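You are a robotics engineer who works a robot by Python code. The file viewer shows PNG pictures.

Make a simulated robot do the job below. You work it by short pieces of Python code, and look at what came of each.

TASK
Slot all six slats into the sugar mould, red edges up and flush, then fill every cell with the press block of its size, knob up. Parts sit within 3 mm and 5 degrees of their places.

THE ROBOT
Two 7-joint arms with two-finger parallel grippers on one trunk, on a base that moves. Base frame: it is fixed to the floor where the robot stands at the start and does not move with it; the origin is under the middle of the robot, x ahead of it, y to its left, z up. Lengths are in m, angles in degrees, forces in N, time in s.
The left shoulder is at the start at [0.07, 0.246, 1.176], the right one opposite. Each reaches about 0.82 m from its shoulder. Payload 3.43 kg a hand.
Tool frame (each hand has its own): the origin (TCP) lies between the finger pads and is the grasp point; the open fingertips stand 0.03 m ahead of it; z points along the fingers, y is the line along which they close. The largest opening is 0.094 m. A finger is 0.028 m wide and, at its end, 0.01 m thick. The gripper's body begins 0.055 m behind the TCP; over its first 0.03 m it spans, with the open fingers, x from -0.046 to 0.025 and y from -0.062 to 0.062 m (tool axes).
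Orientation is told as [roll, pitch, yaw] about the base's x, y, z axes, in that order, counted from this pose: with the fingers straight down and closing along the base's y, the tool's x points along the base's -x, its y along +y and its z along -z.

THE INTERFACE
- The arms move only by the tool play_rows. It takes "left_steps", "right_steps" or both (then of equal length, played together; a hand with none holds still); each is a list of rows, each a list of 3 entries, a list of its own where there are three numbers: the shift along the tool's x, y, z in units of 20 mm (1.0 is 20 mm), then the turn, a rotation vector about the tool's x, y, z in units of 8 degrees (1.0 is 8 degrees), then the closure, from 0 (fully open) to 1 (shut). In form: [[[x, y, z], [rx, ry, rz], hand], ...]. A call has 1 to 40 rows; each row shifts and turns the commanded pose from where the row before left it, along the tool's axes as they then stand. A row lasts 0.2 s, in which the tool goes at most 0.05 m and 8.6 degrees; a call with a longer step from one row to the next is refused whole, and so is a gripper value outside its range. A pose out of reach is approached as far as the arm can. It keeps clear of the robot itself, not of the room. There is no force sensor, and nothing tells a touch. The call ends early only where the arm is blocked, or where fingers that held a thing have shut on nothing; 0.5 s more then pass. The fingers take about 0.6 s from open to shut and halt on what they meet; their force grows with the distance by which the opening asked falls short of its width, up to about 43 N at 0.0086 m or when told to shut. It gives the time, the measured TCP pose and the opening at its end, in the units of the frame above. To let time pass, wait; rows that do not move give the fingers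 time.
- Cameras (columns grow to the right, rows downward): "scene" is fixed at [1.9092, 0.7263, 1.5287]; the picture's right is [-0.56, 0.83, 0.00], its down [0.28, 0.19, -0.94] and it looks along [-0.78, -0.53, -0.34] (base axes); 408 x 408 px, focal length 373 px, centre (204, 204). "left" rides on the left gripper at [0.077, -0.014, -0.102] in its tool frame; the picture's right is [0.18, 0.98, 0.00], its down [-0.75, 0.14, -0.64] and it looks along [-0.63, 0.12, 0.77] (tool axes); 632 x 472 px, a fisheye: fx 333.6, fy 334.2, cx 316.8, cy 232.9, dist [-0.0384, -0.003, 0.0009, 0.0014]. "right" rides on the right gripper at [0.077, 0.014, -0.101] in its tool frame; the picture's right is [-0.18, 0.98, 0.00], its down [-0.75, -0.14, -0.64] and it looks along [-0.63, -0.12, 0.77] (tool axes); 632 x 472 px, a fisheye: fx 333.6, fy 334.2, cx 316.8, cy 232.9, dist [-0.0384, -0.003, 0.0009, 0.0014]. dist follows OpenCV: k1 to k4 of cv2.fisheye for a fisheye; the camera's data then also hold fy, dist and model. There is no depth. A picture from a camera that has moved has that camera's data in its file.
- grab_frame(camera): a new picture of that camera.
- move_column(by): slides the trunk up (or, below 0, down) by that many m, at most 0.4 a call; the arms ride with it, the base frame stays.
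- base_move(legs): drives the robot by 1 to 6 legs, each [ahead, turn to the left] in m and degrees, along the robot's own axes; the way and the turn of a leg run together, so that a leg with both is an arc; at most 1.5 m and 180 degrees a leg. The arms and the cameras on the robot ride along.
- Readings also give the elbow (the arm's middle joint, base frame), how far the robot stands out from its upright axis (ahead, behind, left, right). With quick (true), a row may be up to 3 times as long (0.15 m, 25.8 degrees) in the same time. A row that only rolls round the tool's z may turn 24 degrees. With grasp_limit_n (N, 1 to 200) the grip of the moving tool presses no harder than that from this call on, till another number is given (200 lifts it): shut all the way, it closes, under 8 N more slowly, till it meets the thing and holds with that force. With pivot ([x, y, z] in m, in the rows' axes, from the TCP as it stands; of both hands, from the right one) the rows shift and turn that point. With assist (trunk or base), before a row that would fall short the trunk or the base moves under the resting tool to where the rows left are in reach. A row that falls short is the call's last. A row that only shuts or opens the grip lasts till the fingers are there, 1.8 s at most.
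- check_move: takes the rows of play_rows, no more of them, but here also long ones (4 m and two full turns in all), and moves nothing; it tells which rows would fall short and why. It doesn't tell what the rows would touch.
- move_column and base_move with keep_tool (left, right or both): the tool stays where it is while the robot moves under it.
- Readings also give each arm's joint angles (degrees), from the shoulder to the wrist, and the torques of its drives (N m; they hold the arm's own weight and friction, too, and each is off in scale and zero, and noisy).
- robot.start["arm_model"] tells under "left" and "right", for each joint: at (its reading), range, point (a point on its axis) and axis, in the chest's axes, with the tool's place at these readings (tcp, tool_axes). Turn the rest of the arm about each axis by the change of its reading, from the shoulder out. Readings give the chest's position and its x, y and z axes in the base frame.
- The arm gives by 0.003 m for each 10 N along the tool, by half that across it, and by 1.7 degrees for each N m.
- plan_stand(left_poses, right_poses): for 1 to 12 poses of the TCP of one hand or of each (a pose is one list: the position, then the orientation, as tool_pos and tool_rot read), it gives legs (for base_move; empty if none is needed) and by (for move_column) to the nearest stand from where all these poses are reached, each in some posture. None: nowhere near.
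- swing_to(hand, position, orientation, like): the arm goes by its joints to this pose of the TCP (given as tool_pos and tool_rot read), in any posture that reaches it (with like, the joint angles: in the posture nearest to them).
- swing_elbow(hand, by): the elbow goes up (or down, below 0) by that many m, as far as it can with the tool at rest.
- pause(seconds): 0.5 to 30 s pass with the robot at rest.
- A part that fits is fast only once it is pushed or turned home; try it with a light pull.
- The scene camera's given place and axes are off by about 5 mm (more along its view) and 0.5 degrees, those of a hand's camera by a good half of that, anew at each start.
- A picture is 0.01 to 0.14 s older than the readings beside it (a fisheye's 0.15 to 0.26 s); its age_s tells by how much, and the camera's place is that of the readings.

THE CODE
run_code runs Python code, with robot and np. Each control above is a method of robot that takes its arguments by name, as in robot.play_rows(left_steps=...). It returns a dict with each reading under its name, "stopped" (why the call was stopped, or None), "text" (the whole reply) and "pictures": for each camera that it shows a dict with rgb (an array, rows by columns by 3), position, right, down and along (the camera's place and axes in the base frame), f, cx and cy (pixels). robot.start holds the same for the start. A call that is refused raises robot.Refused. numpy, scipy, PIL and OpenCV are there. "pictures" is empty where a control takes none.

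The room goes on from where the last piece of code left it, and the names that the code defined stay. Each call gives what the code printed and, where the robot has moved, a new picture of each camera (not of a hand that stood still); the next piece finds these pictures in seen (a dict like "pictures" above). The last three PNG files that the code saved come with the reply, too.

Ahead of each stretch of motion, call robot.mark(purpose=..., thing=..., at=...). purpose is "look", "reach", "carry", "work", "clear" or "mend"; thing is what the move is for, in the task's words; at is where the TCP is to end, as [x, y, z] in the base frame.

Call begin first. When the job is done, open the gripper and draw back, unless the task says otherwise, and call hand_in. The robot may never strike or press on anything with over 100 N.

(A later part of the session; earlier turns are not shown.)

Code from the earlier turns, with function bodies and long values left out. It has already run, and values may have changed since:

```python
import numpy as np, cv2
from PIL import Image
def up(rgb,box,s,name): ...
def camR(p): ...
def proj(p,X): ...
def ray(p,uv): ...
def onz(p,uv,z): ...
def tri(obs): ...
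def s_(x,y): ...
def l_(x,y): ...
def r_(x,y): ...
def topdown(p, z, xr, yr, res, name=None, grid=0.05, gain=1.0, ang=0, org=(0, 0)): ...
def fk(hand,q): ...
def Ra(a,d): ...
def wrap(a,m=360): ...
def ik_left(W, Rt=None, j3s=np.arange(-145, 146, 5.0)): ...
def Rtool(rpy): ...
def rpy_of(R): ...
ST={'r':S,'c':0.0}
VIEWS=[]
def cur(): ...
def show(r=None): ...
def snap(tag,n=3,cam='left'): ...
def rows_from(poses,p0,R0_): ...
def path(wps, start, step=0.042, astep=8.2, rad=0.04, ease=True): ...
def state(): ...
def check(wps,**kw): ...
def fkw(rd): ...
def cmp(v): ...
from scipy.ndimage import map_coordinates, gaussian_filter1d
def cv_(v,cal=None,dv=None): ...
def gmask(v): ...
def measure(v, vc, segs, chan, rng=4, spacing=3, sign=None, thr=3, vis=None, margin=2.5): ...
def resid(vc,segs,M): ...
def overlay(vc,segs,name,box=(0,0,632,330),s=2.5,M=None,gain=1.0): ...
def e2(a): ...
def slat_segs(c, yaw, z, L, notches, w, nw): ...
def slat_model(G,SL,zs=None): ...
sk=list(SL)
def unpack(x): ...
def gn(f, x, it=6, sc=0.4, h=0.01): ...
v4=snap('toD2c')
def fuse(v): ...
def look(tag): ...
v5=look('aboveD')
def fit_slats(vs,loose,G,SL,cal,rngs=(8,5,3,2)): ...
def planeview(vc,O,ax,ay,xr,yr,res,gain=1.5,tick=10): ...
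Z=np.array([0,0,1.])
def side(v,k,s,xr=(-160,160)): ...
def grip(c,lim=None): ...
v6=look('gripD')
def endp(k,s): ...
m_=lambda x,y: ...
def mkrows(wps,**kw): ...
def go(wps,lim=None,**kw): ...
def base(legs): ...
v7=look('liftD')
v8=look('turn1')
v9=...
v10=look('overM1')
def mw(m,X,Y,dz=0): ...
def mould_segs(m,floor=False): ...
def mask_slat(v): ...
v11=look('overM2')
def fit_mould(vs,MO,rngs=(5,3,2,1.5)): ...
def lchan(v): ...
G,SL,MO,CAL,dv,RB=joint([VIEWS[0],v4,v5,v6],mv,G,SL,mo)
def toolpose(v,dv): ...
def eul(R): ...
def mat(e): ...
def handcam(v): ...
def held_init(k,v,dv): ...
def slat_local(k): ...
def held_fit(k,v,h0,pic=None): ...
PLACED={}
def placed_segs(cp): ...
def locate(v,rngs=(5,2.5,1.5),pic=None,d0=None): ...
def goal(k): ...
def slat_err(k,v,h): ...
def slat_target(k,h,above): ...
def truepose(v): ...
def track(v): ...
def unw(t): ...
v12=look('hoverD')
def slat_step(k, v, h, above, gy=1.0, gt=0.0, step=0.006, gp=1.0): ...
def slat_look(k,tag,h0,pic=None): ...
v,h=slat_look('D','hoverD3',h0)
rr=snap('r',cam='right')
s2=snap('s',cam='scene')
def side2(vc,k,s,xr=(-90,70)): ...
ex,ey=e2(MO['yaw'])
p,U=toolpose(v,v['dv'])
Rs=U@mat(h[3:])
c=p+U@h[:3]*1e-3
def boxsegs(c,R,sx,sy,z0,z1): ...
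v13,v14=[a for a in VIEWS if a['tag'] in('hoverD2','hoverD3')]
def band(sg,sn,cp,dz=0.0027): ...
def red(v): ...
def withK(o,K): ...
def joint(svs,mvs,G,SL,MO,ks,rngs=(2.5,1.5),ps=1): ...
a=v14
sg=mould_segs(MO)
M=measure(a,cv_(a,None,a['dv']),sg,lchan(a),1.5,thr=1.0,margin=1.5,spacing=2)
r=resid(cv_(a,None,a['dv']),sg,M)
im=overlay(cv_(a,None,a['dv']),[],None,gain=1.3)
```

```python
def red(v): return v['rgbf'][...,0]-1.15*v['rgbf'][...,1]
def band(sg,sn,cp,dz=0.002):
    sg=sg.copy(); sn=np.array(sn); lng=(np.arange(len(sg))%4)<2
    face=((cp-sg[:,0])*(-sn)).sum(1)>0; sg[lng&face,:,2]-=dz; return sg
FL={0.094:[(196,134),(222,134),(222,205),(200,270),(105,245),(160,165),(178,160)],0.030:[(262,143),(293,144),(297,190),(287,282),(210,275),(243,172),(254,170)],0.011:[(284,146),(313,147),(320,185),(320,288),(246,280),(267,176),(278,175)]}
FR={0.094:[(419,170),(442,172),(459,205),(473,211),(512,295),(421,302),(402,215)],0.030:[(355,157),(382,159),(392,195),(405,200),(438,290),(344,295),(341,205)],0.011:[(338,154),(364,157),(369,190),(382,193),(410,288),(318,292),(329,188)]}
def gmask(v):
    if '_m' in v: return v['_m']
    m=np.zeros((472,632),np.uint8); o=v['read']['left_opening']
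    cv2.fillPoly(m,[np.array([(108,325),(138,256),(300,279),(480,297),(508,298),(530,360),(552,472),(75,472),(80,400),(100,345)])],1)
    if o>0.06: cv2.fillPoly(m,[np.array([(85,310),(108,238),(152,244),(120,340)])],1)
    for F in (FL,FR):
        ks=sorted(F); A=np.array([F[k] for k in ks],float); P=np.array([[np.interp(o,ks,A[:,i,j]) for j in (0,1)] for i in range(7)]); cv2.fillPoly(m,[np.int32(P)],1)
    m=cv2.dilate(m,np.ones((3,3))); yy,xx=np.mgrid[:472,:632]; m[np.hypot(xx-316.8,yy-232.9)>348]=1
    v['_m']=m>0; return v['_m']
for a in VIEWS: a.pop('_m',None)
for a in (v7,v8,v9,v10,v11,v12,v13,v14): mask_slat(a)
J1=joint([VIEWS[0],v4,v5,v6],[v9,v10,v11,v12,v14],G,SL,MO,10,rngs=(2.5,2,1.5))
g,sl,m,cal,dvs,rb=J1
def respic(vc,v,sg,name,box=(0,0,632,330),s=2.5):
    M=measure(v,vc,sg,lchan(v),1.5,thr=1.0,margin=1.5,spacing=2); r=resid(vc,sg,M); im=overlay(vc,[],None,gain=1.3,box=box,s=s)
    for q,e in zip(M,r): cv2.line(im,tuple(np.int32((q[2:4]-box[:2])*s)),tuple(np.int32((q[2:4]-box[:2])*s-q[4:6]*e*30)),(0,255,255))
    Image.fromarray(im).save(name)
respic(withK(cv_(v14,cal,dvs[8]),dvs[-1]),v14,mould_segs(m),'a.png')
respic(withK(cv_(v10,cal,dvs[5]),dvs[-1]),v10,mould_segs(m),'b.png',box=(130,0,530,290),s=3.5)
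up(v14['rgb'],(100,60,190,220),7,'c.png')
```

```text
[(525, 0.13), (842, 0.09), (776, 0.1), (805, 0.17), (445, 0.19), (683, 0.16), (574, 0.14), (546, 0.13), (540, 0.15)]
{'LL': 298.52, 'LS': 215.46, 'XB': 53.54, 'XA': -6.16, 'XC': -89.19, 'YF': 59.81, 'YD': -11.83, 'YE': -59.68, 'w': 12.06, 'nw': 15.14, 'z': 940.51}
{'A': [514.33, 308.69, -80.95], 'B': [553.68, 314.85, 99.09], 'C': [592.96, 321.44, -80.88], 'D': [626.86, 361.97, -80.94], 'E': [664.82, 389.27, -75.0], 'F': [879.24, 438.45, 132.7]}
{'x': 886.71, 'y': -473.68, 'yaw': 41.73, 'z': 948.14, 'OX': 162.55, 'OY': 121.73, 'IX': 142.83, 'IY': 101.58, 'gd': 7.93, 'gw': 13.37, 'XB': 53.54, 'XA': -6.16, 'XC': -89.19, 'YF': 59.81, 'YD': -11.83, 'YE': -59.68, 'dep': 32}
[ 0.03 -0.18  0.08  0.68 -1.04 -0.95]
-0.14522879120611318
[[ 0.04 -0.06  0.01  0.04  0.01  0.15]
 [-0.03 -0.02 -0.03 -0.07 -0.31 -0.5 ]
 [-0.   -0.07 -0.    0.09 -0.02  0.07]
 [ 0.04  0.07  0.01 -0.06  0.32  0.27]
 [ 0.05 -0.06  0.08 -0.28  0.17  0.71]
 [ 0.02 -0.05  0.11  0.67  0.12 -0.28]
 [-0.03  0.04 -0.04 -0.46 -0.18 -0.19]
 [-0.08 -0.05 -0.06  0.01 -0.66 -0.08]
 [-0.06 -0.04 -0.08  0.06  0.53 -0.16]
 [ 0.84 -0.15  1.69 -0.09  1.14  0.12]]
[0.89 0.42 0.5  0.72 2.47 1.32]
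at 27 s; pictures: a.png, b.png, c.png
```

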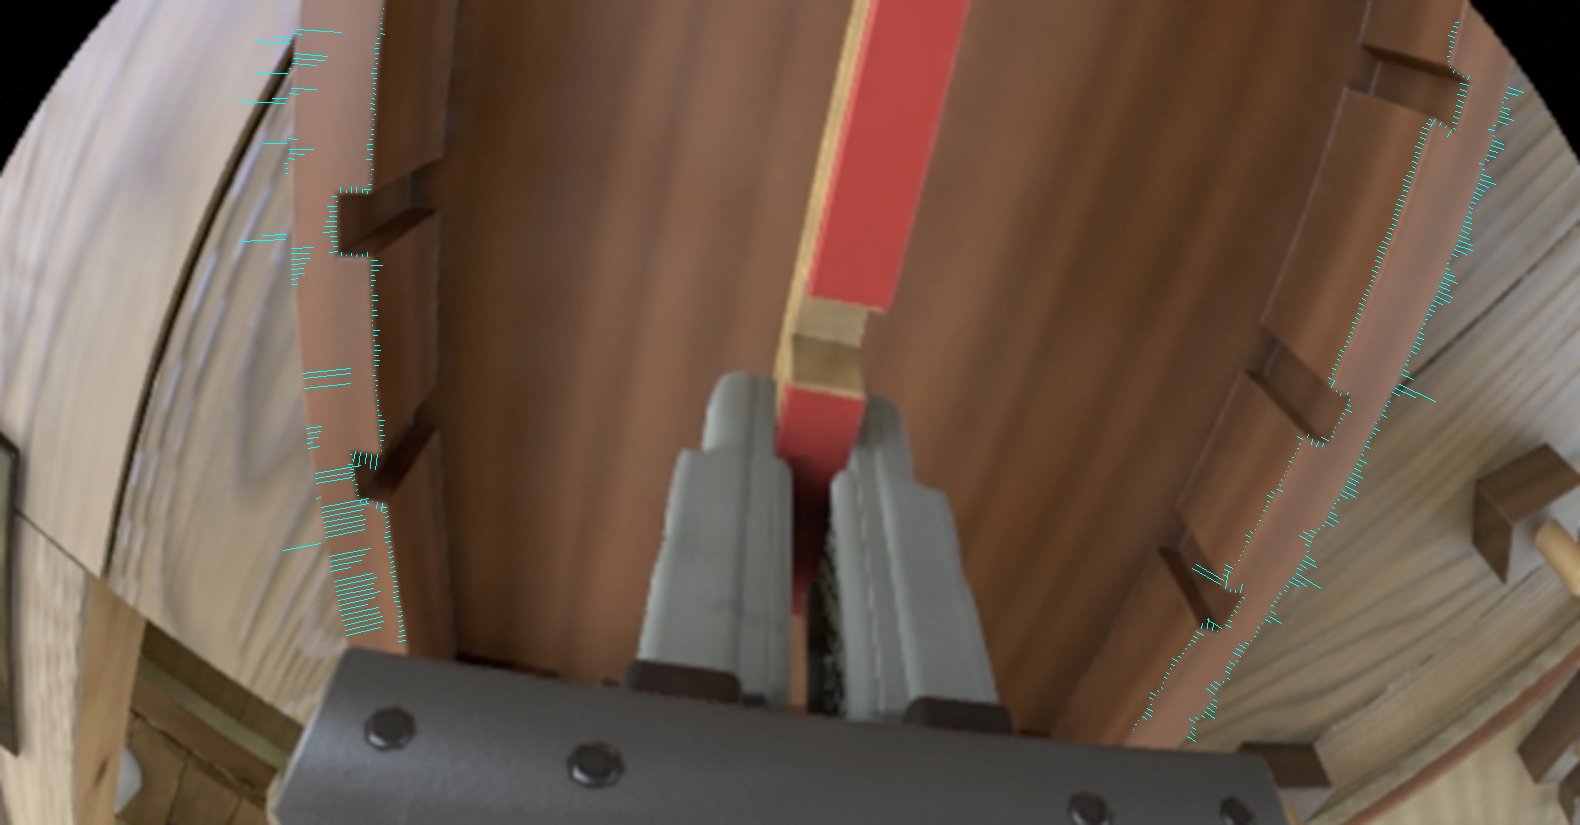

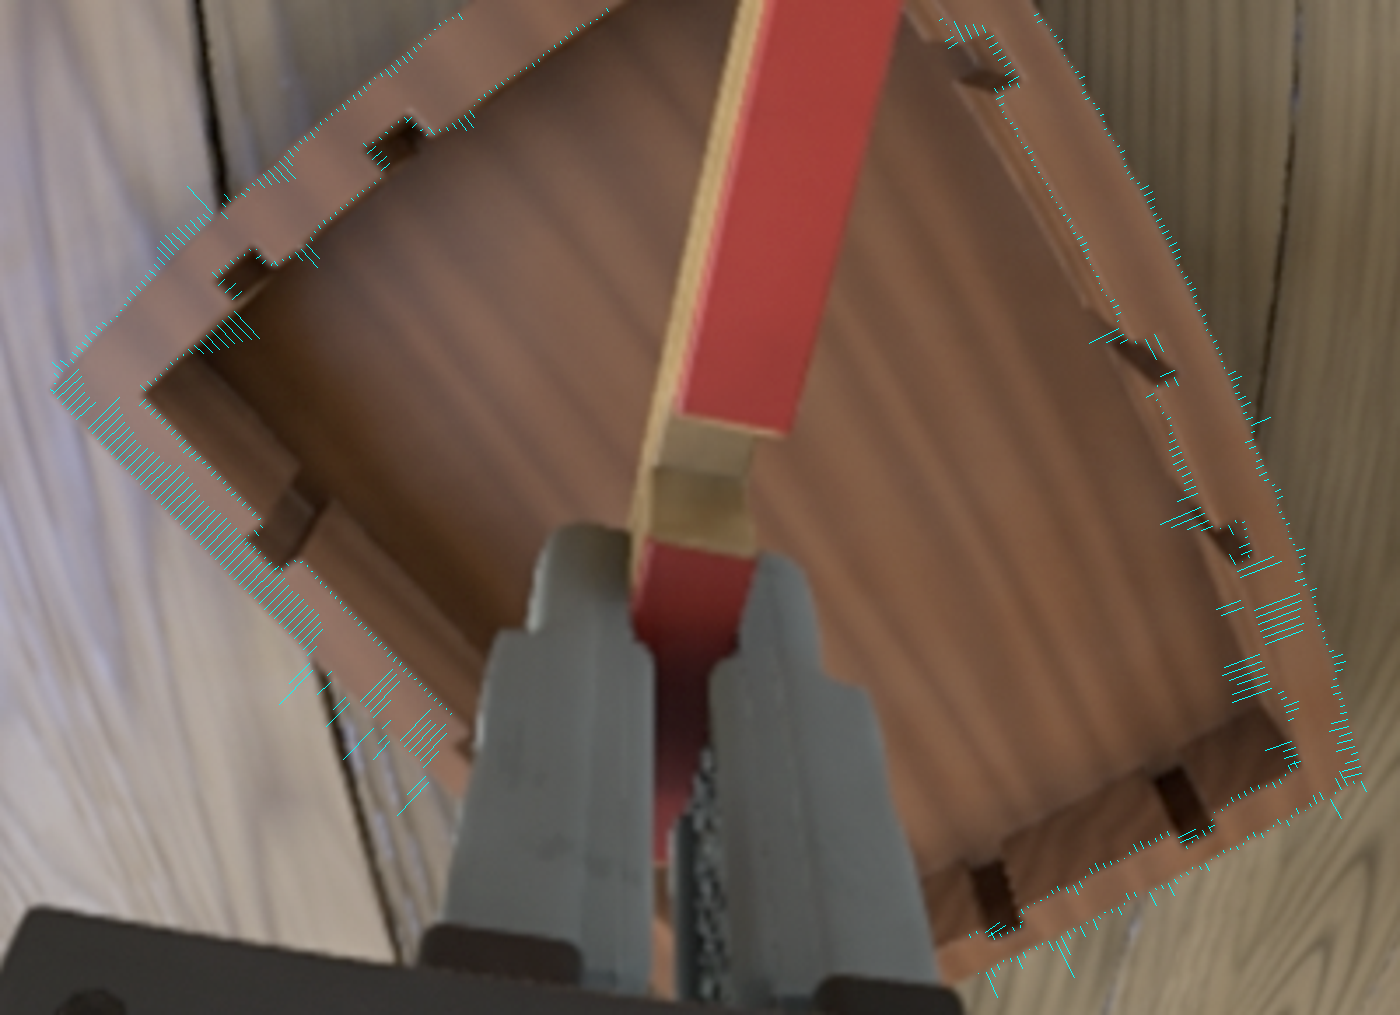

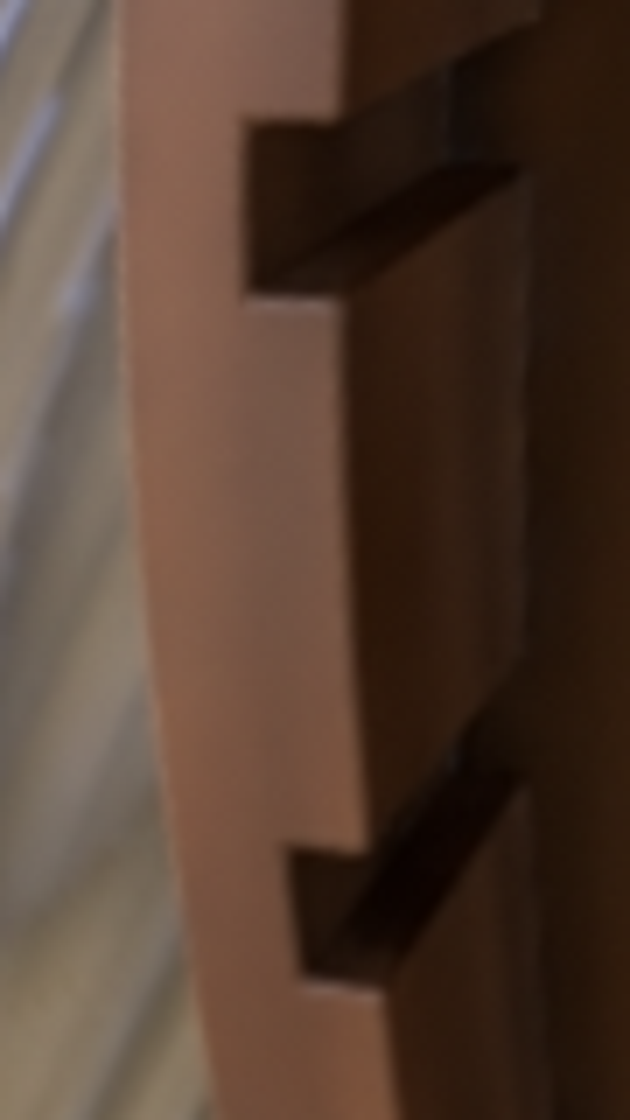

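```python
def mould_segs(m):
    s=[]; OX,OY,gd,h=m['OX'],m['OY'],m['gd'],m['gw']/2
    for sg in (1,-1):
        IX=m['IX']+sg*m.get('ax',0); IY=m['IY']+sg*m.get('ay',0)
        s+=[((-OX,sg*OY),(OX,sg*OY)),((sg*OX,-OY),(sg*OX,OY))]
        xs=[m['XC'],m['XA'],m['XB']]; b=[-m['IX']]+[a for n in xs for a in (n-h,n+h)]+[m['IX']]
        s+=[((a,sg*IY),(c,sg*IY)) for a,c in zip(b[::2],b[1::2])]
        for n in xs: s+=[((n-h,sg*IY),(n-h,sg*(IY+gd))),((n+h,sg*IY),(n+h,sg*(IY+gd))),((n-h,sg*(IY+gd)),(n+h,sg*(IY+gd)))]
        ys=[m['YE'],m['YD'],m['YF']]; b=[-m['IY']]+[a for n in ys for a in (n-h,n+h)]+[m['IY']]
        s+=[((sg*IX,a),(sg*IX,c)) for a,c in zip(b[::2],b[1::2])]
        for n in ys: s+=[((sg*IX,n-h),(sg*(IX+gd),n-h)),((sg*IX,n+h),(sg*(IX+gd),n+h)),((sg*(IX+gd),n-h),(sg*(IX+gd),n+h))]
    s=np.array(s,float); ex,ey=e2(m['yaw'])
    return (np.array([m['x'],m['y'],m['z']])+s[...,:1]*ex+s[...,1:]*ey)*1e-3
# mean colour profiles across the long walls
for a in (v11,v14):
  vc=cv_(a,None,a['dv'])
  for Y0 in (-122,-102,102,122):
    Ys=Y0+np.arange(-3,3.01,0.5); Xs=np.arange(4,43,1.)
    uv=proj(vc,np.array([[mw(MO,X,Y) for X in Xs] for Y in Ys]))
    for c in range(3): print(a['tag'],Y0,'rgb'[c],map_coordinates(a['rgbf'][...,c],[uv[...,1]-.5,uv[...,0]-.5],order=3).mean(1).round(0))
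```

```text
overM2 -122 r [120. 120. 121. 121. 122. 123. 128. 133. 134. 132. 129. 129. 129.]
overM2 -122 g [108. 108. 108. 108. 108. 107. 108. 108. 105.  98.  93.  91.  91.]
overM2 -122 b [95. 95. 95. 95. 94. 93. 93. 92. 87. 79. 73. 72. 72.]
overM2 -102 r [117. 118. 119. 119. 116. 108.  98.  87.  78.  73.  71.  71.  72.]
overM2 -102 g [83. 83. 84. 84. 82. 77. 68. 59. 51. 47. 45. 45. 46.]
overM2 -102 b [66. 67. 67. 67. 65. 60. 52. 43. 35. 31. 30. 30. 31.]
overM2 102 r [ 73.  74.  75.  77.  79.  84.  91.  97. 100.  99.  97.  95.  94.]
overM2 102 g [43. 44. 45. 46. 48. 53. 60. 65. 68. 67. 66. 65. 64.]
overM2 102 b [25. 26. 27. 27. 30. 35. 42. 48. 50. 50. 49. 47. 47.]
overM2 122 r [101. 101. 101. 101. 100.  96.  92.  87.  84.  83.  83.  83.  84.]
overM2 122 g [70. 71. 72. 73. 74. 74. 72. 70. 68. 68. 69. 70. 70.]
overM2 122 b [53. 54. 55. 57. 58. 58. 55. 53. 51. 51. 52. 52. 52.]
hoverD3 -122 r [123. 123. 124. 125. 126. 129. 134. 139. 139. 134. 132. 132. 133.]
hoverD3 -122 g [111. 111. 112. 113. 113. 113. 114. 114. 108.  99.  95.  94.  94.]
hoverD3 -122 b [ 99. 100. 100. 100. 100. 100. 100.  98.  90.  80.  75.  74.  75.]
hoverD3 -102 r [117. 118. 118. 119. 115. 104.  86.  65.  50.  45.  44.  44.  44.]
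hoverD3 -102 g [83. 84. 84. 85. 82. 73. 58. 40. 27. 23. 23. 23. 23.]
hoverD3 -102 b [67. 67. 67. 68. 65. 57. 42. 26. 14. 10. 10. 10. 10.]
hoverD3 102 r [ 93.  95.  96.  98. 100. 104. 110. 115. 116. 114. 111. 109. 107.]
hoverD3 102 g [59. 60. 61. 62. 63. 67. 73. 78. 80. 78. 76. 75. 74.]
hoverD3 102 b [37. 38. 39. 40. 42. 46. 52. 57. 59. 58. 57. 56. 57.]
hoverD3 122 r [114. 115. 114. 114. 113. 110. 105. 100.  96.  94.  93.  93.  92.]
hoverD3 122 g [82. 82. 83. 85. 86. 86. 84. 81. 79. 79. 79. 79. 79.]
hoverD3 122 b [64. 65. 66. 67. 69. 69. 67. 64. 62. 61. 61. 62. 62.]
at 27 s; pictures: none, as the robot has not moved
```

```python
_measure=measure
OUT=[0,1,28,29]
def mmeasure(v,vc,sg,rng):
    a=v['rgbf']; cen=sg[OUT].mean((0,1)); sn=[(cen-s.mean(0))/np.linalg.norm(cen-s.mean(0)) for s in sg[OUT]]
    A=_measure(v,vc,sg[OUT],a[...,0]-1.1*a[...,1],rng,thr=1.0,margin=2,spacing=2,sign=sn,vis=lambda vc,X,i:np.full(len(X),(vc['position']-sg[OUT[i]][0])@sn[i]>0)); A[:,0]=np.array(OUT)[A[:,0].astype(int)]
    B=_measure(v,vc,sg,a,rng,thr=2.0,margin=1.5,spacing=2); B=B[~np.isin(B[:,0],OUT)]
    return np.r_[A,B]
def measure(v,vc,segs,chan,rng=4,**kw):
    if len(segs)==56 and chan.ndim==3: return mmeasure(v,vc,segs,rng)
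    return _measure(v,vc,segs,chan,rng,**kw)
print(len(mould_segs(MO)))
J1=joint([VIEWS[0],v4,v5,v6],[v9,v10,v11,v12,v14],G,SL,MO,10,rngs=(2,1.5))
J0=joint([VIEWS[0],v4,v5,v6],[v9,v10,v11,v12,v14],G,SL,MO,np.array([.01,.01,.3,.3,.01,.01]),rngs=(2,1.5))
g,sl,m,cal,dvs,rb=J0
respic(withK(cv_(v14,cal,dvs[8]),dvs[-1]),v14,mould_segs(m),'a.png')
```

```text
56
[(525, 0.12), (841, 0.09), (776, 0.1), (805, 0.17), (447, 0.11), (683, 0.14), (624, 0.11), (600, 0.13), (594, 0.15)]
{'LL': 298.65, 'LS': 215.41, 'XB': 53.68, 'XA': -6.0, 'XC': -89.13, 'YF': 59.79, 'YD': -11.81, 'YE': -59.65, 'w': 12.05, 'nw': 15.15, 'z': 940.52}
{'A': [514.29, 308.71, -80.94], 'B': [553.68, 314.86, 99.1], 'C': [592.97, 321.41, -80.89], 'D': [626.85, 362.04, -80.96], 'E': [664.78, 389.33, -75.03], 'F': [879.28, 438.28, 132.66]}
{'x': 886.61, 'y': -473.86, 'yaw': 41.7, 'z': 948.22, 'OX': 162.64, 'OY': 120.88, 'IX': 142.76, 'IY': 101.5, 'gd': 7.93, 'gw': 13.37, 'XB': 53.68, 'XA': -6.0, 'XC': -89.13, 'YF': 59.79, 'YD': -11.81, 'YE': -59.65, 'dep': 32}
[ 0.07 -0.25  0.05  0.72 -0.88 -0.85]
-0.14978572880433347
[[ 0.05 -0.06  0.02  0.04  0.04  0.18]
 [-0.03 -0.03 -0.03 -0.02 -0.34 -0.5 ]
 [-0.   -0.07 -0.    0.08 -0.04  0.06]
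 [ 0.04  0.05  0.01 -0.1   0.34  0.26]
 [ 0.04 -0.05  0.09 -0.25  0.18  0.77]
 [ 0.03 -0.09  0.05  0.58  0.11 -0.41]
 [-0.04  0.07 -0.01 -0.35 -0.21 -0.16]
 [-0.12 -0.07 -0.05 -0.08 -0.6  -0.04]
 [-0.08 -0.03 -0.06  0.09  0.52 -0.16]
 [ 0.96 -0.22  2.23  0.33 -0.66  1.04]]
[0.88 0.41 0.48 0.68 2.45 1.3 ]
[(524, 0.13), (841, 0.08), (776, 0.1), (804, 0.18), (449, 0.11), (683, 0.14), (624, 0.11), (600, 0.14), (592, 0.16)]
{'LL': 299.35, 'LS': 215.92, 'XB': 53.74, 'XA': -6.0, 'XC': -89.52, 'YF': 59.9, 'YD': -11.91, 'YE': -59.74, 'w': 12.04, 'nw': 15.18, 'z': 940.87}
{'A': [514.02, 308.69, -80.95], 'B': [553.5, 314.76, 99.08], 'C': [592.82, 321.34, -80.89], 'D': [626.71, 362.09, -80.93], 'E': [664.67, 389.44, -74.99], 'F': [880.34, 439.22, 132.8]}
{'x': 886.6, 'y': -473.79, 'yaw': 41.72, 'z': 948.67, 'OX': 163.05, 'OY': 121.14, 'IX': 143.1, 'IY': 101.69, 'gd': 7.96, 'gw': 13.39, 'XB': 53.74, 'XA': -6.0, 'XC': -89.52, 'YF': 59.9, 'YD': -11.91, 'YE': -59.74, 'dep': 32}
[ 0.1  -0.03  0.1   0.41 -0.91 -0.86]
-0.170981384734649
[[ 0.03 -0.04 -0.02 -0.05 -0.05  0.11]
 [-0.03 -0.04 -0.01 -0.12 -0.29 -0.51]
 [ 0.01 -0.03  0.01  0.23 -0.02  0.07]
 [ 0.06  0.04  0.02 -0.06  0.36  0.33]
 [-0.04 -0.05  0.06 -0.19  0.08  0.37]
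 [ 0.04 -0.09  0.01  0.43  0.01 -0.29]
 [-0.03  0.08  0.01 -0.32 -0.15 -0.06]
 [-0.11 -0.06 -0.03 -0.05 -0.52  0.06]
 [-0.06 -0.02 -0.04  0.13  0.58 -0.08]
 [ 0.   -0.    0.69  0.05  0.    0.  ]]
[0.01 0.01 0.25 0.27 0.01 0.01]
at 27 s; pictures: a.png
```

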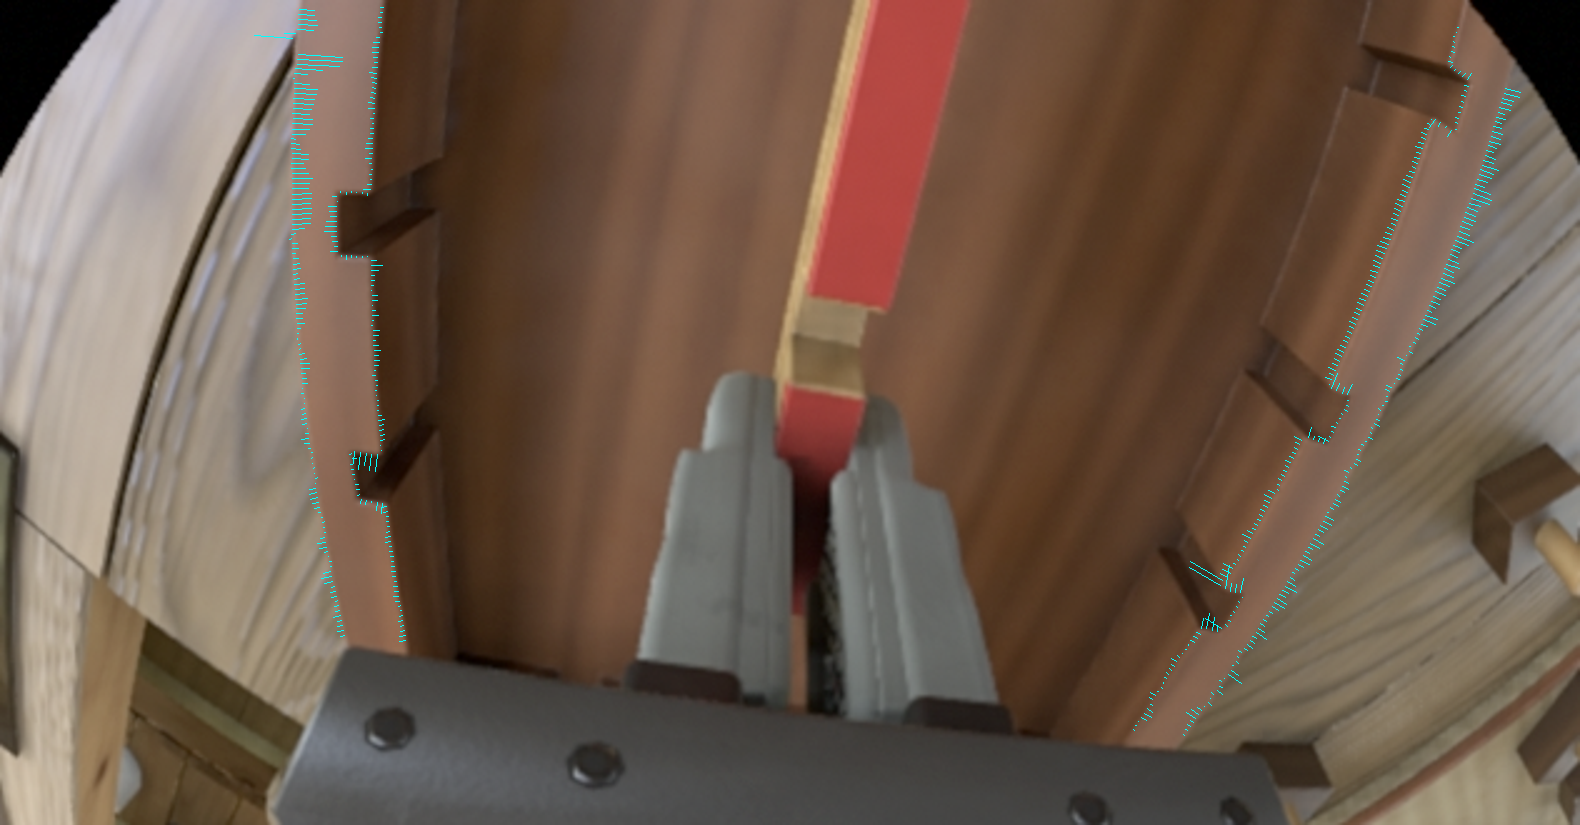

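```python
_cv0=cv_; KK=np.zeros(6)
def cv_(v,cal=None,dv=None):
    o=_cv0(v,cal,dv); return withK(o,KK) if v.get('cam')=='left' else o
HH=34.
def slat_err(k,v,h):
    p,U=toolpose(v,v['dv']); X,Y,a=goal(k); Rg=mat([0,0,MO['yaw']+a]); R=Rg.T@U@mat(h[3:]); c=Rg.T@(p+U@h[:3]*1e-3-mw(MO,X,Y))*1e3
    L=(G['LS'] if k in 'ABC' else G['LL'])/2; ends=[c+R@np.array([s*L,0,-HH]) for s in (-1,0,1)]
    print('bottom mid (along,across,above rim)',ends[1].round(2),'ends across',ends[0][1].round(2),ends[2][1].round(2),'ends z',ends[0][2].round(1),ends[2][2].round(1),'rpy',eul(R).round(2)); return ends,eul(R)
for Jx in (J0,J1):
    G,SL,MO,CAL,dvs,RB=Jx; KK=dvs[-1]; h0=held_init('D',v6,dvs[3]); print(h0.round(2))
    for a in (v12,v13,v14):
        h=held_fit('D',a,h0); locate(a); slat_err('D',a,h)
```

```text
[-25.14   1.07  -9.66   0.17   0.23   0.07]
held D [-25.03   0.9   -9.69  -0.     0.23  -0.15   0.06] 160 0.08
locate [-0.09 -0.05 -0.03 -0.02 -0.59  0.05] 600 0.14
bottom mid (along,across,above rim) [ 0.19  0.5  11.84] ends across 0.51 0.48 ends z 12.8 10.9 rpy [-0.39  0.37 -0.01]
held D [-25.02   0.9   -9.69  -0.     0.23  -0.09   0.02] 160 0.09
locate [-0.1  -0.05 -0.01  0.42 -0.38  0.29] 595 0.16
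bottom mid (along,across,above rim) [-0.22 -0.49  1.54] ends across -0.94 -0.04 ends z 2.2 0.9 rpy [-0.3   0.25  0.17]
held D [-25.03   0.9   -9.69  -0.     0.23  -0.1    0.02] 160 0.09
locate [-0.08 -0.03 -0.05  0.09  0.65 -0.05] 593 0.15
bottom mid (along,across,above rim) [-0.51 -0.45 -0.11] ends across -0.94 0.05 ends z 2.2 -2.4 rpy [-0.36  0.88  0.19]
[-25.12   1.27  -9.95   0.18   0.25   0.06]
held D [-25.01   1.13  -9.98  -0.     0.25  -0.13   0.08] 159 0.08
locate [-0.1  -0.06 -0.06 -0.04 -0.67 -0.06] 603 0.13
bottom mid (along,across,above rim) [ 0.18  0.6  11.89] ends across 0.55 0.64 ends z 12.9 10.9 rpy [-0.4   0.38  0.02]
held D [-25.01   1.13  -9.98  -0.     0.25  -0.07   0.03] 159 0.1
locate [-0.11 -0.06 -0.03  0.38 -0.46  0.19] 594 0.15
bottom mid (along,across,above rim) [-0.24 -0.38  1.6 ] ends across -0.89 0.13 ends z 2.3 0.9 rpy [-0.31  0.26  0.19]
held D [-25.01   1.13  -9.98  -0.     0.25  -0.08   0.03] 159 0.09
locate [-0.1  -0.04 -0.07  0.05  0.59 -0.14] 595 0.14
bottom mid (along,across,above rim) [-0.54 -0.34 -0.05] ends across -0.89 0.22 ends z 2.3 -2.4 rpy [-0.38  0.9   0.21]
at 27 s; pictures: none, as the robot has not moved
```

```python
G,SL,MO,CAL,dvs,RB=J0; KK=dvs[-1]; h0=held_init('D',v6,dvs[3]); HS=[held_fit('D',a,h0) for a in (v12,v13,v14)]
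ex,ey=e2(MO['yaw'])
t=ST['cmd'].copy(); t[:3]+=(0.4*ex+0.35*ey+0.5*Z)*1e-3; t[4]+=0.7; t[5]-=0.25
go([list(t)],step=0.0005,ease=False); v,h=slat_look('D','hoverD4',h0); show()
```

```text
held D [-25.03   0.9   -9.69  -0.     0.23  -0.15   0.06] 160 0.08
held D [-25.02   0.9   -9.69  -0.     0.23  -0.09   0.02] 160 0.09
held D [-25.03   0.9   -9.69  -0.     0.23  -0.1    0.02] 160 0.09
t 28.1 stop None pos [0.9135, -0.464, 0.992] rot [-0.2, 0.5, 41.6] open 0.011 
 q [137.0, 19.9, -16.9, 79.5, 15.0, -63.2, 88.4] tq [14.94, -6.93, 1.81, -9.51, 0.25, 0.09, -0.12] base [0.2173, -0.3047, -54.7] chest [0.2191, -0.3024, 1.1754]
 rows 2 err mm [-0.6  2.7 -1.2] deg [-0.44  0.11  0.2 ]
held D [-25.01   0.9   -9.69  -0.     0.23  -0.1    0.01] 160 0.08
locate [-0.11 -0.06 -0.02 -0.1  -1.53 -0.26] 593 0.16
bottom mid (along,across,above rim) [-0.09  0.62 -1.04] ends across 1.34 -0.1 ends z 1.1 -3.2 rpy [-0.33  0.83 -0.28]
true-cmd [-0.46  0.96 -2.1 ] [-0.58  0.21  0.16]
t 28.6 stop None pos [0.9137, -0.464, 0.9917] rot [-0.3, 0.6, 41.6] open 0.011 
 q [136.9, 20.0, -16.9, 79.5, 15.0, -63.2, 88.3] tq [15.39, -8.04, 1.69, -9.46, 0.22, 0.1, -0.07] base [0.2173, -0.3047, -54.7] chest [0.219, -0.3025, 1.1754]
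at 29 s; pictures: scene
```

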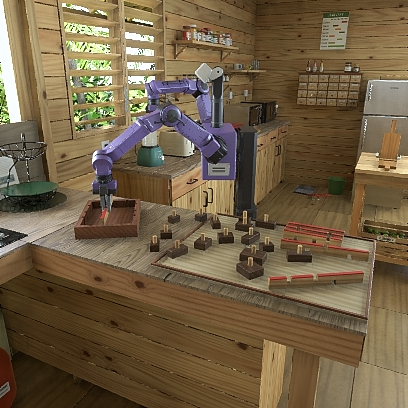

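```python
t=ST['cmd'].copy(); t[2]-=0.002; t[4]-=0.3
go([list(t)],step=0.0012,ease=False); v,h=slat_look('D','inD1',h0); show()
```

```text
t 29.3 stop None pos [0.9133, -0.4643, 0.9904] rot [-0.3, 0.5, 41.5] open 0.011 
 q [136.7, 20.0, -16.9, 79.4, 15.0, -63.0, 88.3] tq [14.86, -7.77, 1.48, -9.45, 0.21, 0.1, -0.04] base [0.2173, -0.3047, -54.7] chest [0.2189, -0.3024, 1.1754]
 rows 2 err mm [-0.8  2.4 -0.8] deg [-0.54  0.41  0.1 ]
held D [-25.01   0.9   -9.69  -0.     0.23  -0.09   0.  ] 160 0.09
locate [-0.14 -0.01  0.01  0.47 -0.68 -0.69] 594 0.16
bottom mid (along,across,above rim) [ 0.07  0.52 -2.53] ends across 1.11 -0.06 ends z -0.4 -4.7 rpy [-0.34  0.83 -0.22]
true-cmd [-0.29  1.01 -1.59] [-0.58  0.51  0.21]
t 29.8 stop None pos [0.9133, -0.4644, 0.9903] rot [-0.2, 0.5, 41.5] open 0.011 
 q [136.7, 20.0, -16.9, 79.4, 15.0, -63.0, 88.3] tq [15.55, -7.1, 1.14, -9.28, 0.2, 0.1, -0.11] base [0.2173, -0.3047, -54.7] chest [0.219, -0.3024, 1.1754]
at 30 s; pictures: scene
```

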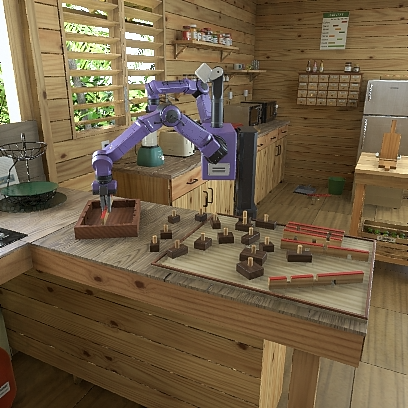

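```python
t=ST['cmd'].copy(); t[:3]+=-0.25e-3*ey; t[5]+=0.1; t2=t.copy(); t2[2]-=0.004; t[2]-=0.0005
go([list(t),list(t2)],step=0.0012,ease=False); v,h=slat_look('D','inD2',h0); show()
```

```text
t 31.1 stop None pos [0.9147, -0.4643, 0.9853] rot [-0.3, 0.1, 41.6] open 0.011 
 q [136.2, 19.7, -17.0, 79.6, 14.7, -61.9, 88.1] tq [15.45, -8.27, 1.17, -8.8, 0.15, 0.11, -0.05] base [0.2173, -0.3047, -54.7] chest [0.219, -0.3024, 1.1754]
 rows 4 err mm [ 0.4  2.6 -1.9] deg [-0.54  0.01  0.1 ]
held D [-25.02   0.91  -9.69  -0.     0.23  -0.09   0.01] 160 0.09
locate [-0.1  -0.07 -0.06 -0.83 -1.11 -0.35] 589 0.16
bottom mid (along,across,above rim) [-0.02  0.84 -7.72] ends across 1.43 0.24 ends z -6.9 -8.5 rpy [-0.42  0.3  -0.23]
true-cmd [-1.07  1.14 -2.54] [-0.66 -0.02  0.09]
t 31.6 stop None pos [0.9142, -0.4644, 0.9853] rot [-0.3, 0.1, 41.6] open 0.011 
 q [136.2, 19.7, -17.0, 79.8, 14.7, -61.8, 88.1] tq [15.46, -7.75, 1.47, -9.26, 0.21, 0.07, -0.04] base [0.2173, -0.3047, -54.7] chest [0.219, -0.3025, 1.1754]
at 32 s; pictures: scene, left
```

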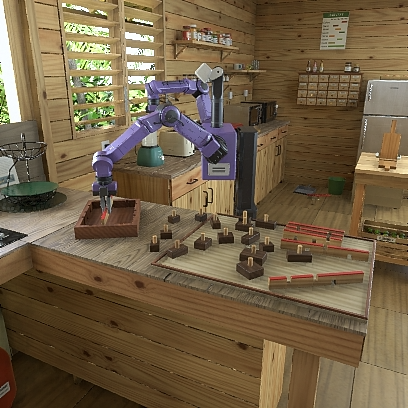

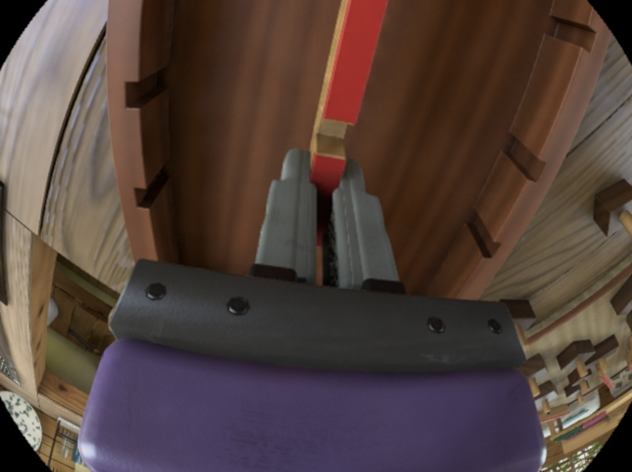

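```python
t=ST['cmd'].copy(); t[2]-=0.0255
go([list(t)],step=0.006); v,h=slat_look('D','inD3',h0,pic='a.png'); show()
```

```text
t 33.2 stop None pos [0.9131, -0.4653, 0.9589] rot [-0.3, 0.0, 41.7] open 0.011 
 q [133.3, 20.9, -15.6, 79.3, 12.9, -58.8, 87.8] tq [15.27, -6.92, 1.58, -9.26, 0.19, 0.12, -0.09] base [0.2173, -0.3047, -54.7] chest [0.2188, -0.3024, 1.1753]
 rows 6 err mm [-1.2  1.6 -2.8] deg [-0.54 -0.09  0.2 ]
held D [-25.02   0.92  -9.69  -0.     0.23  -0.09  -0.03] 160 0.08
locate [-0.13 -0.09 -0.18  0.11  0.47  0.37] 558 0.19
bottom mid (along,across,above rim) [  0.46   0.54 -32.77] ends across 1.28 -0.2 ends z -32.1 -33.4 rpy [-0.46  0.25 -0.28]
true-cmd [-0.55  1.21 -2.07] [-0.7  -0.07  0.03]
t 33.7 stop None pos [0.9131, -0.4654, 0.9588] rot [-0.3, 0.0, 41.7] open 0.011 
 q [133.3, 20.9, -15.6, 79.3, 12.9, -58.8, 87.8] tq [15.85, -6.78, 1.55, -9.23, 0.18, 0.09, -0.12] base [0.2173, -0.3047, -54.7] chest [0.219, -0.3024, 1.1753]
at 34 s; pictures: scene, left, a.png
```

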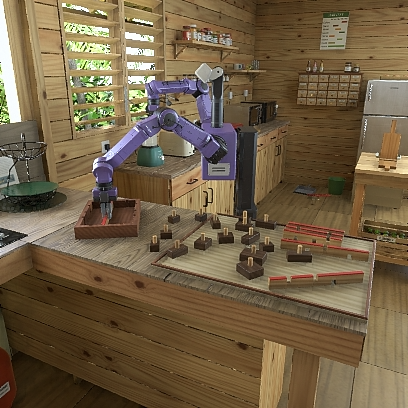

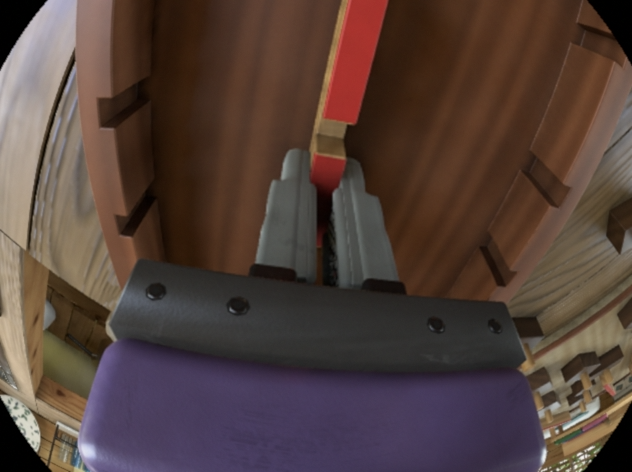

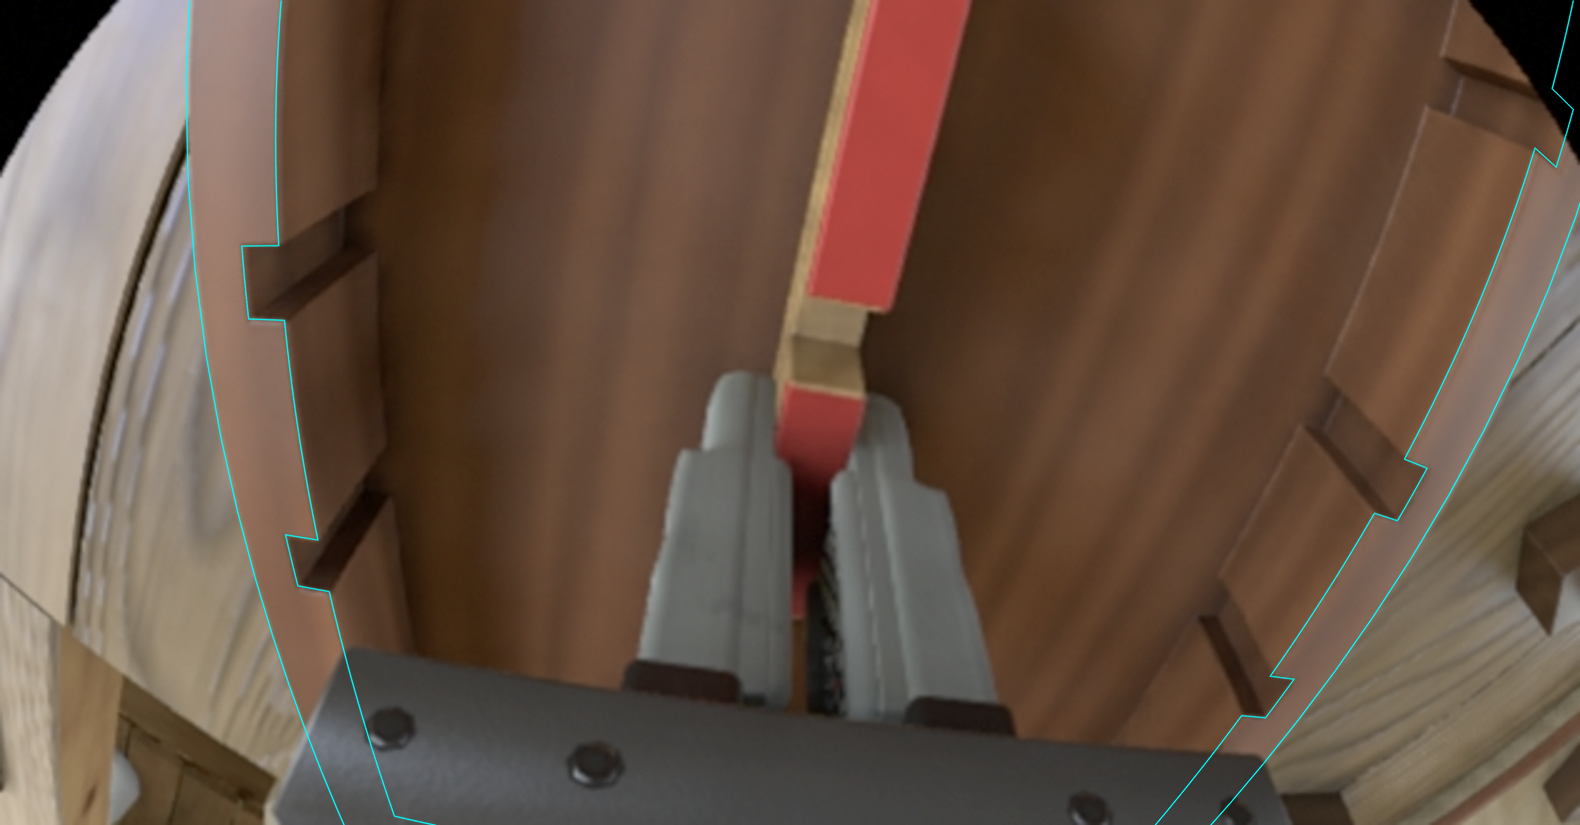

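```python
robot.mark(purpose='clear',thing='first slat',at=[0.86,-0.44,1.07])
grip(0.68); c=ST['cmd']
go([[c[0],c[1],1.015,0,0,c[5],0.68],[0.86,-0.44,1.07,0,0,-48,0.68]],rad=0.02)
vA=look('afterD'); locate(vA)
def fit_placed(v,ks,pic=None,box=(0,0,632,330),s=2.5,zs=0.05):
    vc=cv_(v,None,v['dv']); x=np.concatenate([PLACED[k] for k in ks]).astype(float); xi=x.copy()
    def sg(x):
        for i,k in enumerate(ks): PLACED[k]=x[4*i:4*i+4].copy()
        return placed_segs(vc['position'])
    for rng in (4,2):
        s_,n=sg(x); M=measure(v,vc,s_,red(v),rng,sign=n,thr=6,margin=2,spacing=2)
        x,d,sd=gn(lambda x:(resid(vc,sg(x)[0],M)+RB,(x-xi)/np.tile([2,2,1,zs],len(ks))),x,sc=0.3)
    s_,n=sg(x)
    for k in ks: print(k,'off (X,Y,yaw,z)',(PLACED[k]-np.r_[goal(k),0]).round(2))
    print(len(M),np.median(abs(d)).round(2))
    if pic: overlay(vc,np.r_[mould_segs(MO),s_],pic,gain=1.3,box=box,s=s)
PLACED['D']=np.r_[goal('D'),0.]
fit_placed(vA,['D'],zs=5); PLACED['D'][3]=0; fit_placed(vA,['D'],'a.png')
topdown(cv_(vA,None,vA['dv']),MO['z']*1e-3,(-0.06,0.06),(-0.17,0.17),0.00022,'b.png',ang=MO['yaw']-90,org=(MO['x']*1e-3,MO['y']*1e-3),gain=1.3);
```

```text
t 34.2 stop None pos [0.9132, -0.4656, 0.9587] rot [-0.3, 0.0, 41.7] open 0.0301 
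 q [133.2, 21.0, -15.6, 79.2, 12.9, -58.9, 87.8] tq [14.83, -6.47, 1.56, -8.75, 0.14, 0.09, -0.14] base [0.2173, -0.3047, -54.7] chest [0.2189, -0.3025, 1.1753]
t 37.4 stop None pos [0.858, -0.4384, 1.0674] rot [-0.2, -0.4, -47.8] open 0.0301 
 q [160.9, 34.6, -6.3, 95.5, -13.4, -73.5, 24.7] tq [11.14, -11.39, 5.83, -8.52, 0.25, -0.04, -0.04] base [0.2173, -0.3047, -54.7] chest [0.217, -0.3022, 1.1758]
 rows 13 err mm [-2.   1.6 -2.6] deg [-0.2 -0.4  0.2]
locate [ 0.03 -0.11 -0.    0.19 -1.56 -0.02] 784 0.13
D off (X,Y,yaw,z) [ 0.48  0.68 -0.05  0.72]
228 0.17
D off (X,Y,yaw,z) [ 0.31  0.25 -0.04  0.01]
228 0.19
at 38 s; pictures: scene, left, a.png, b.png
```

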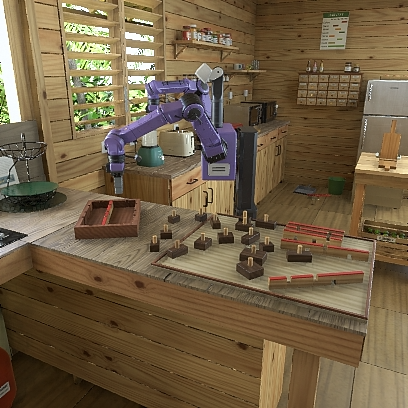

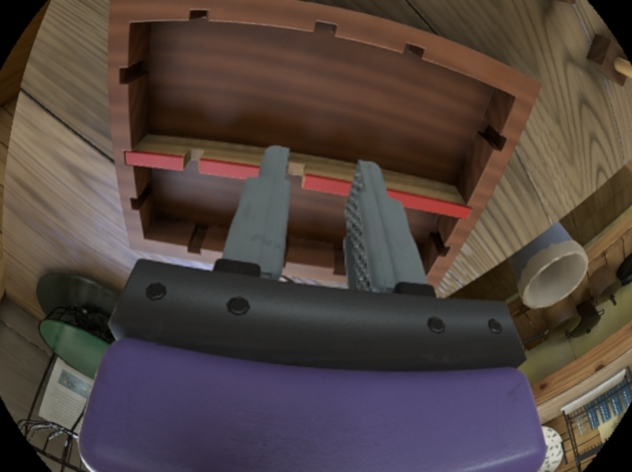

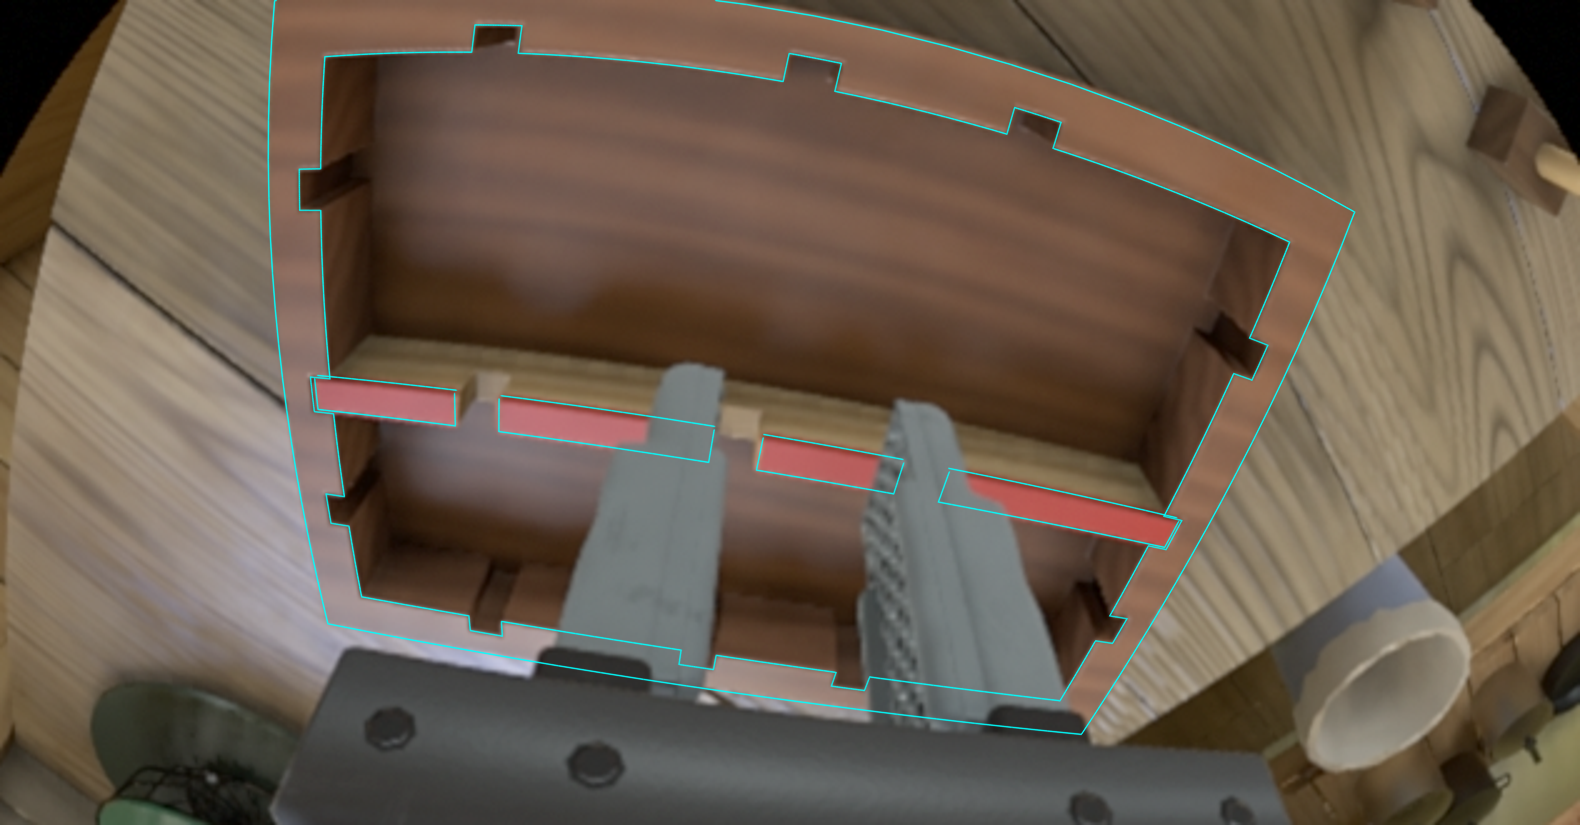

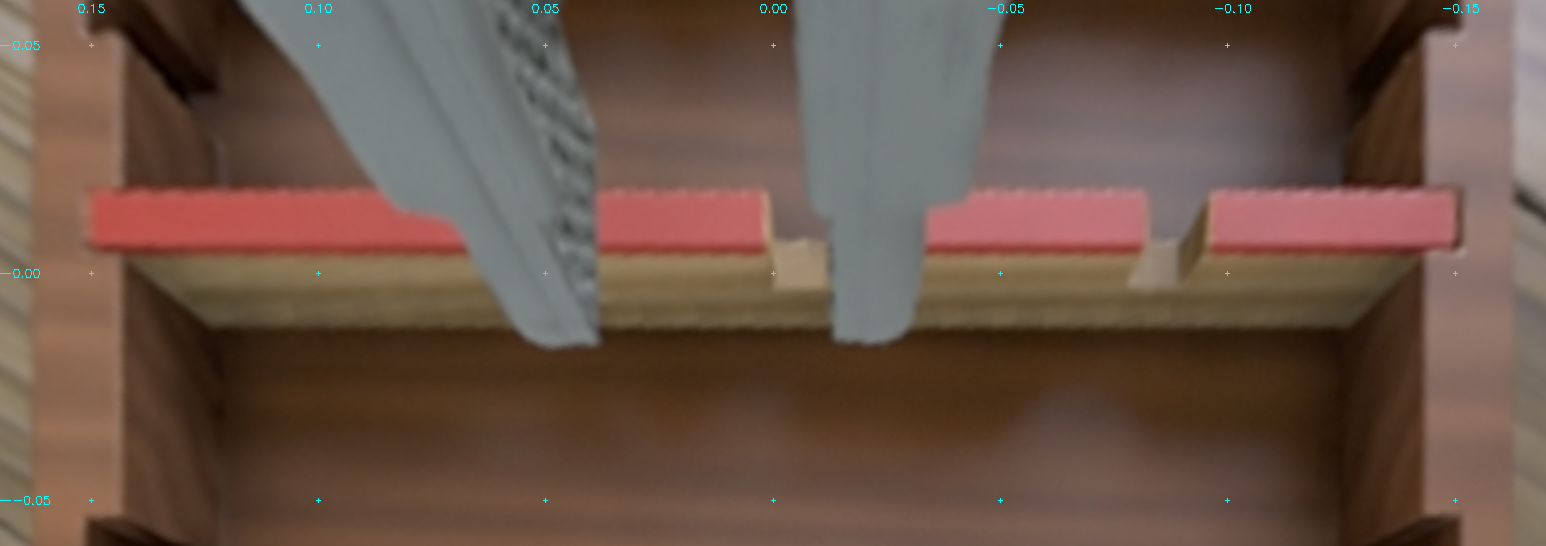

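```python
def pickpose(k,s,z,flip): 
    ex,_=e2(SL[k][2]); p=(np.r_[SL[k][:2],0]+s*ex)*1e-3; return unw([p[0],p[1],z,0,0,SL[k][2]+180*flip])
robot.mark(purpose='reach',thing='second slat (short, one notch down)',at=[0.550,0.3365,0.95])
base([[0,38]]); vB=look('turn2')
t=pickpose('B',22,0.99,1); t1=t.copy(); t1[2]=1.07; t2=t.copy(); t2[2]=0.95
check([list(t1)+[0.68],list(t2)+[0.68]]);print(t)
```

```text
t 40.5 stop None pos [0.8064, -0.0141, 1.0686] rot [-0.2, -0.5, -9.7] open 0.0301 
 q [160.9, 34.6, -6.4, 95.5, -13.3, -73.4, 24.7] tq [11.2, -11.18, 6.0, -7.98, 0.13, 0.15, -0.05] base [0.2177, -0.3036, -16.4] chest [0.2189, -0.3014, 1.1751]
14 rows: every row is in reach
[  0.55002665   0.33648519   0.99         0.           0.         -80.91542727]
at 41 s; pictures: scene, right, left
```

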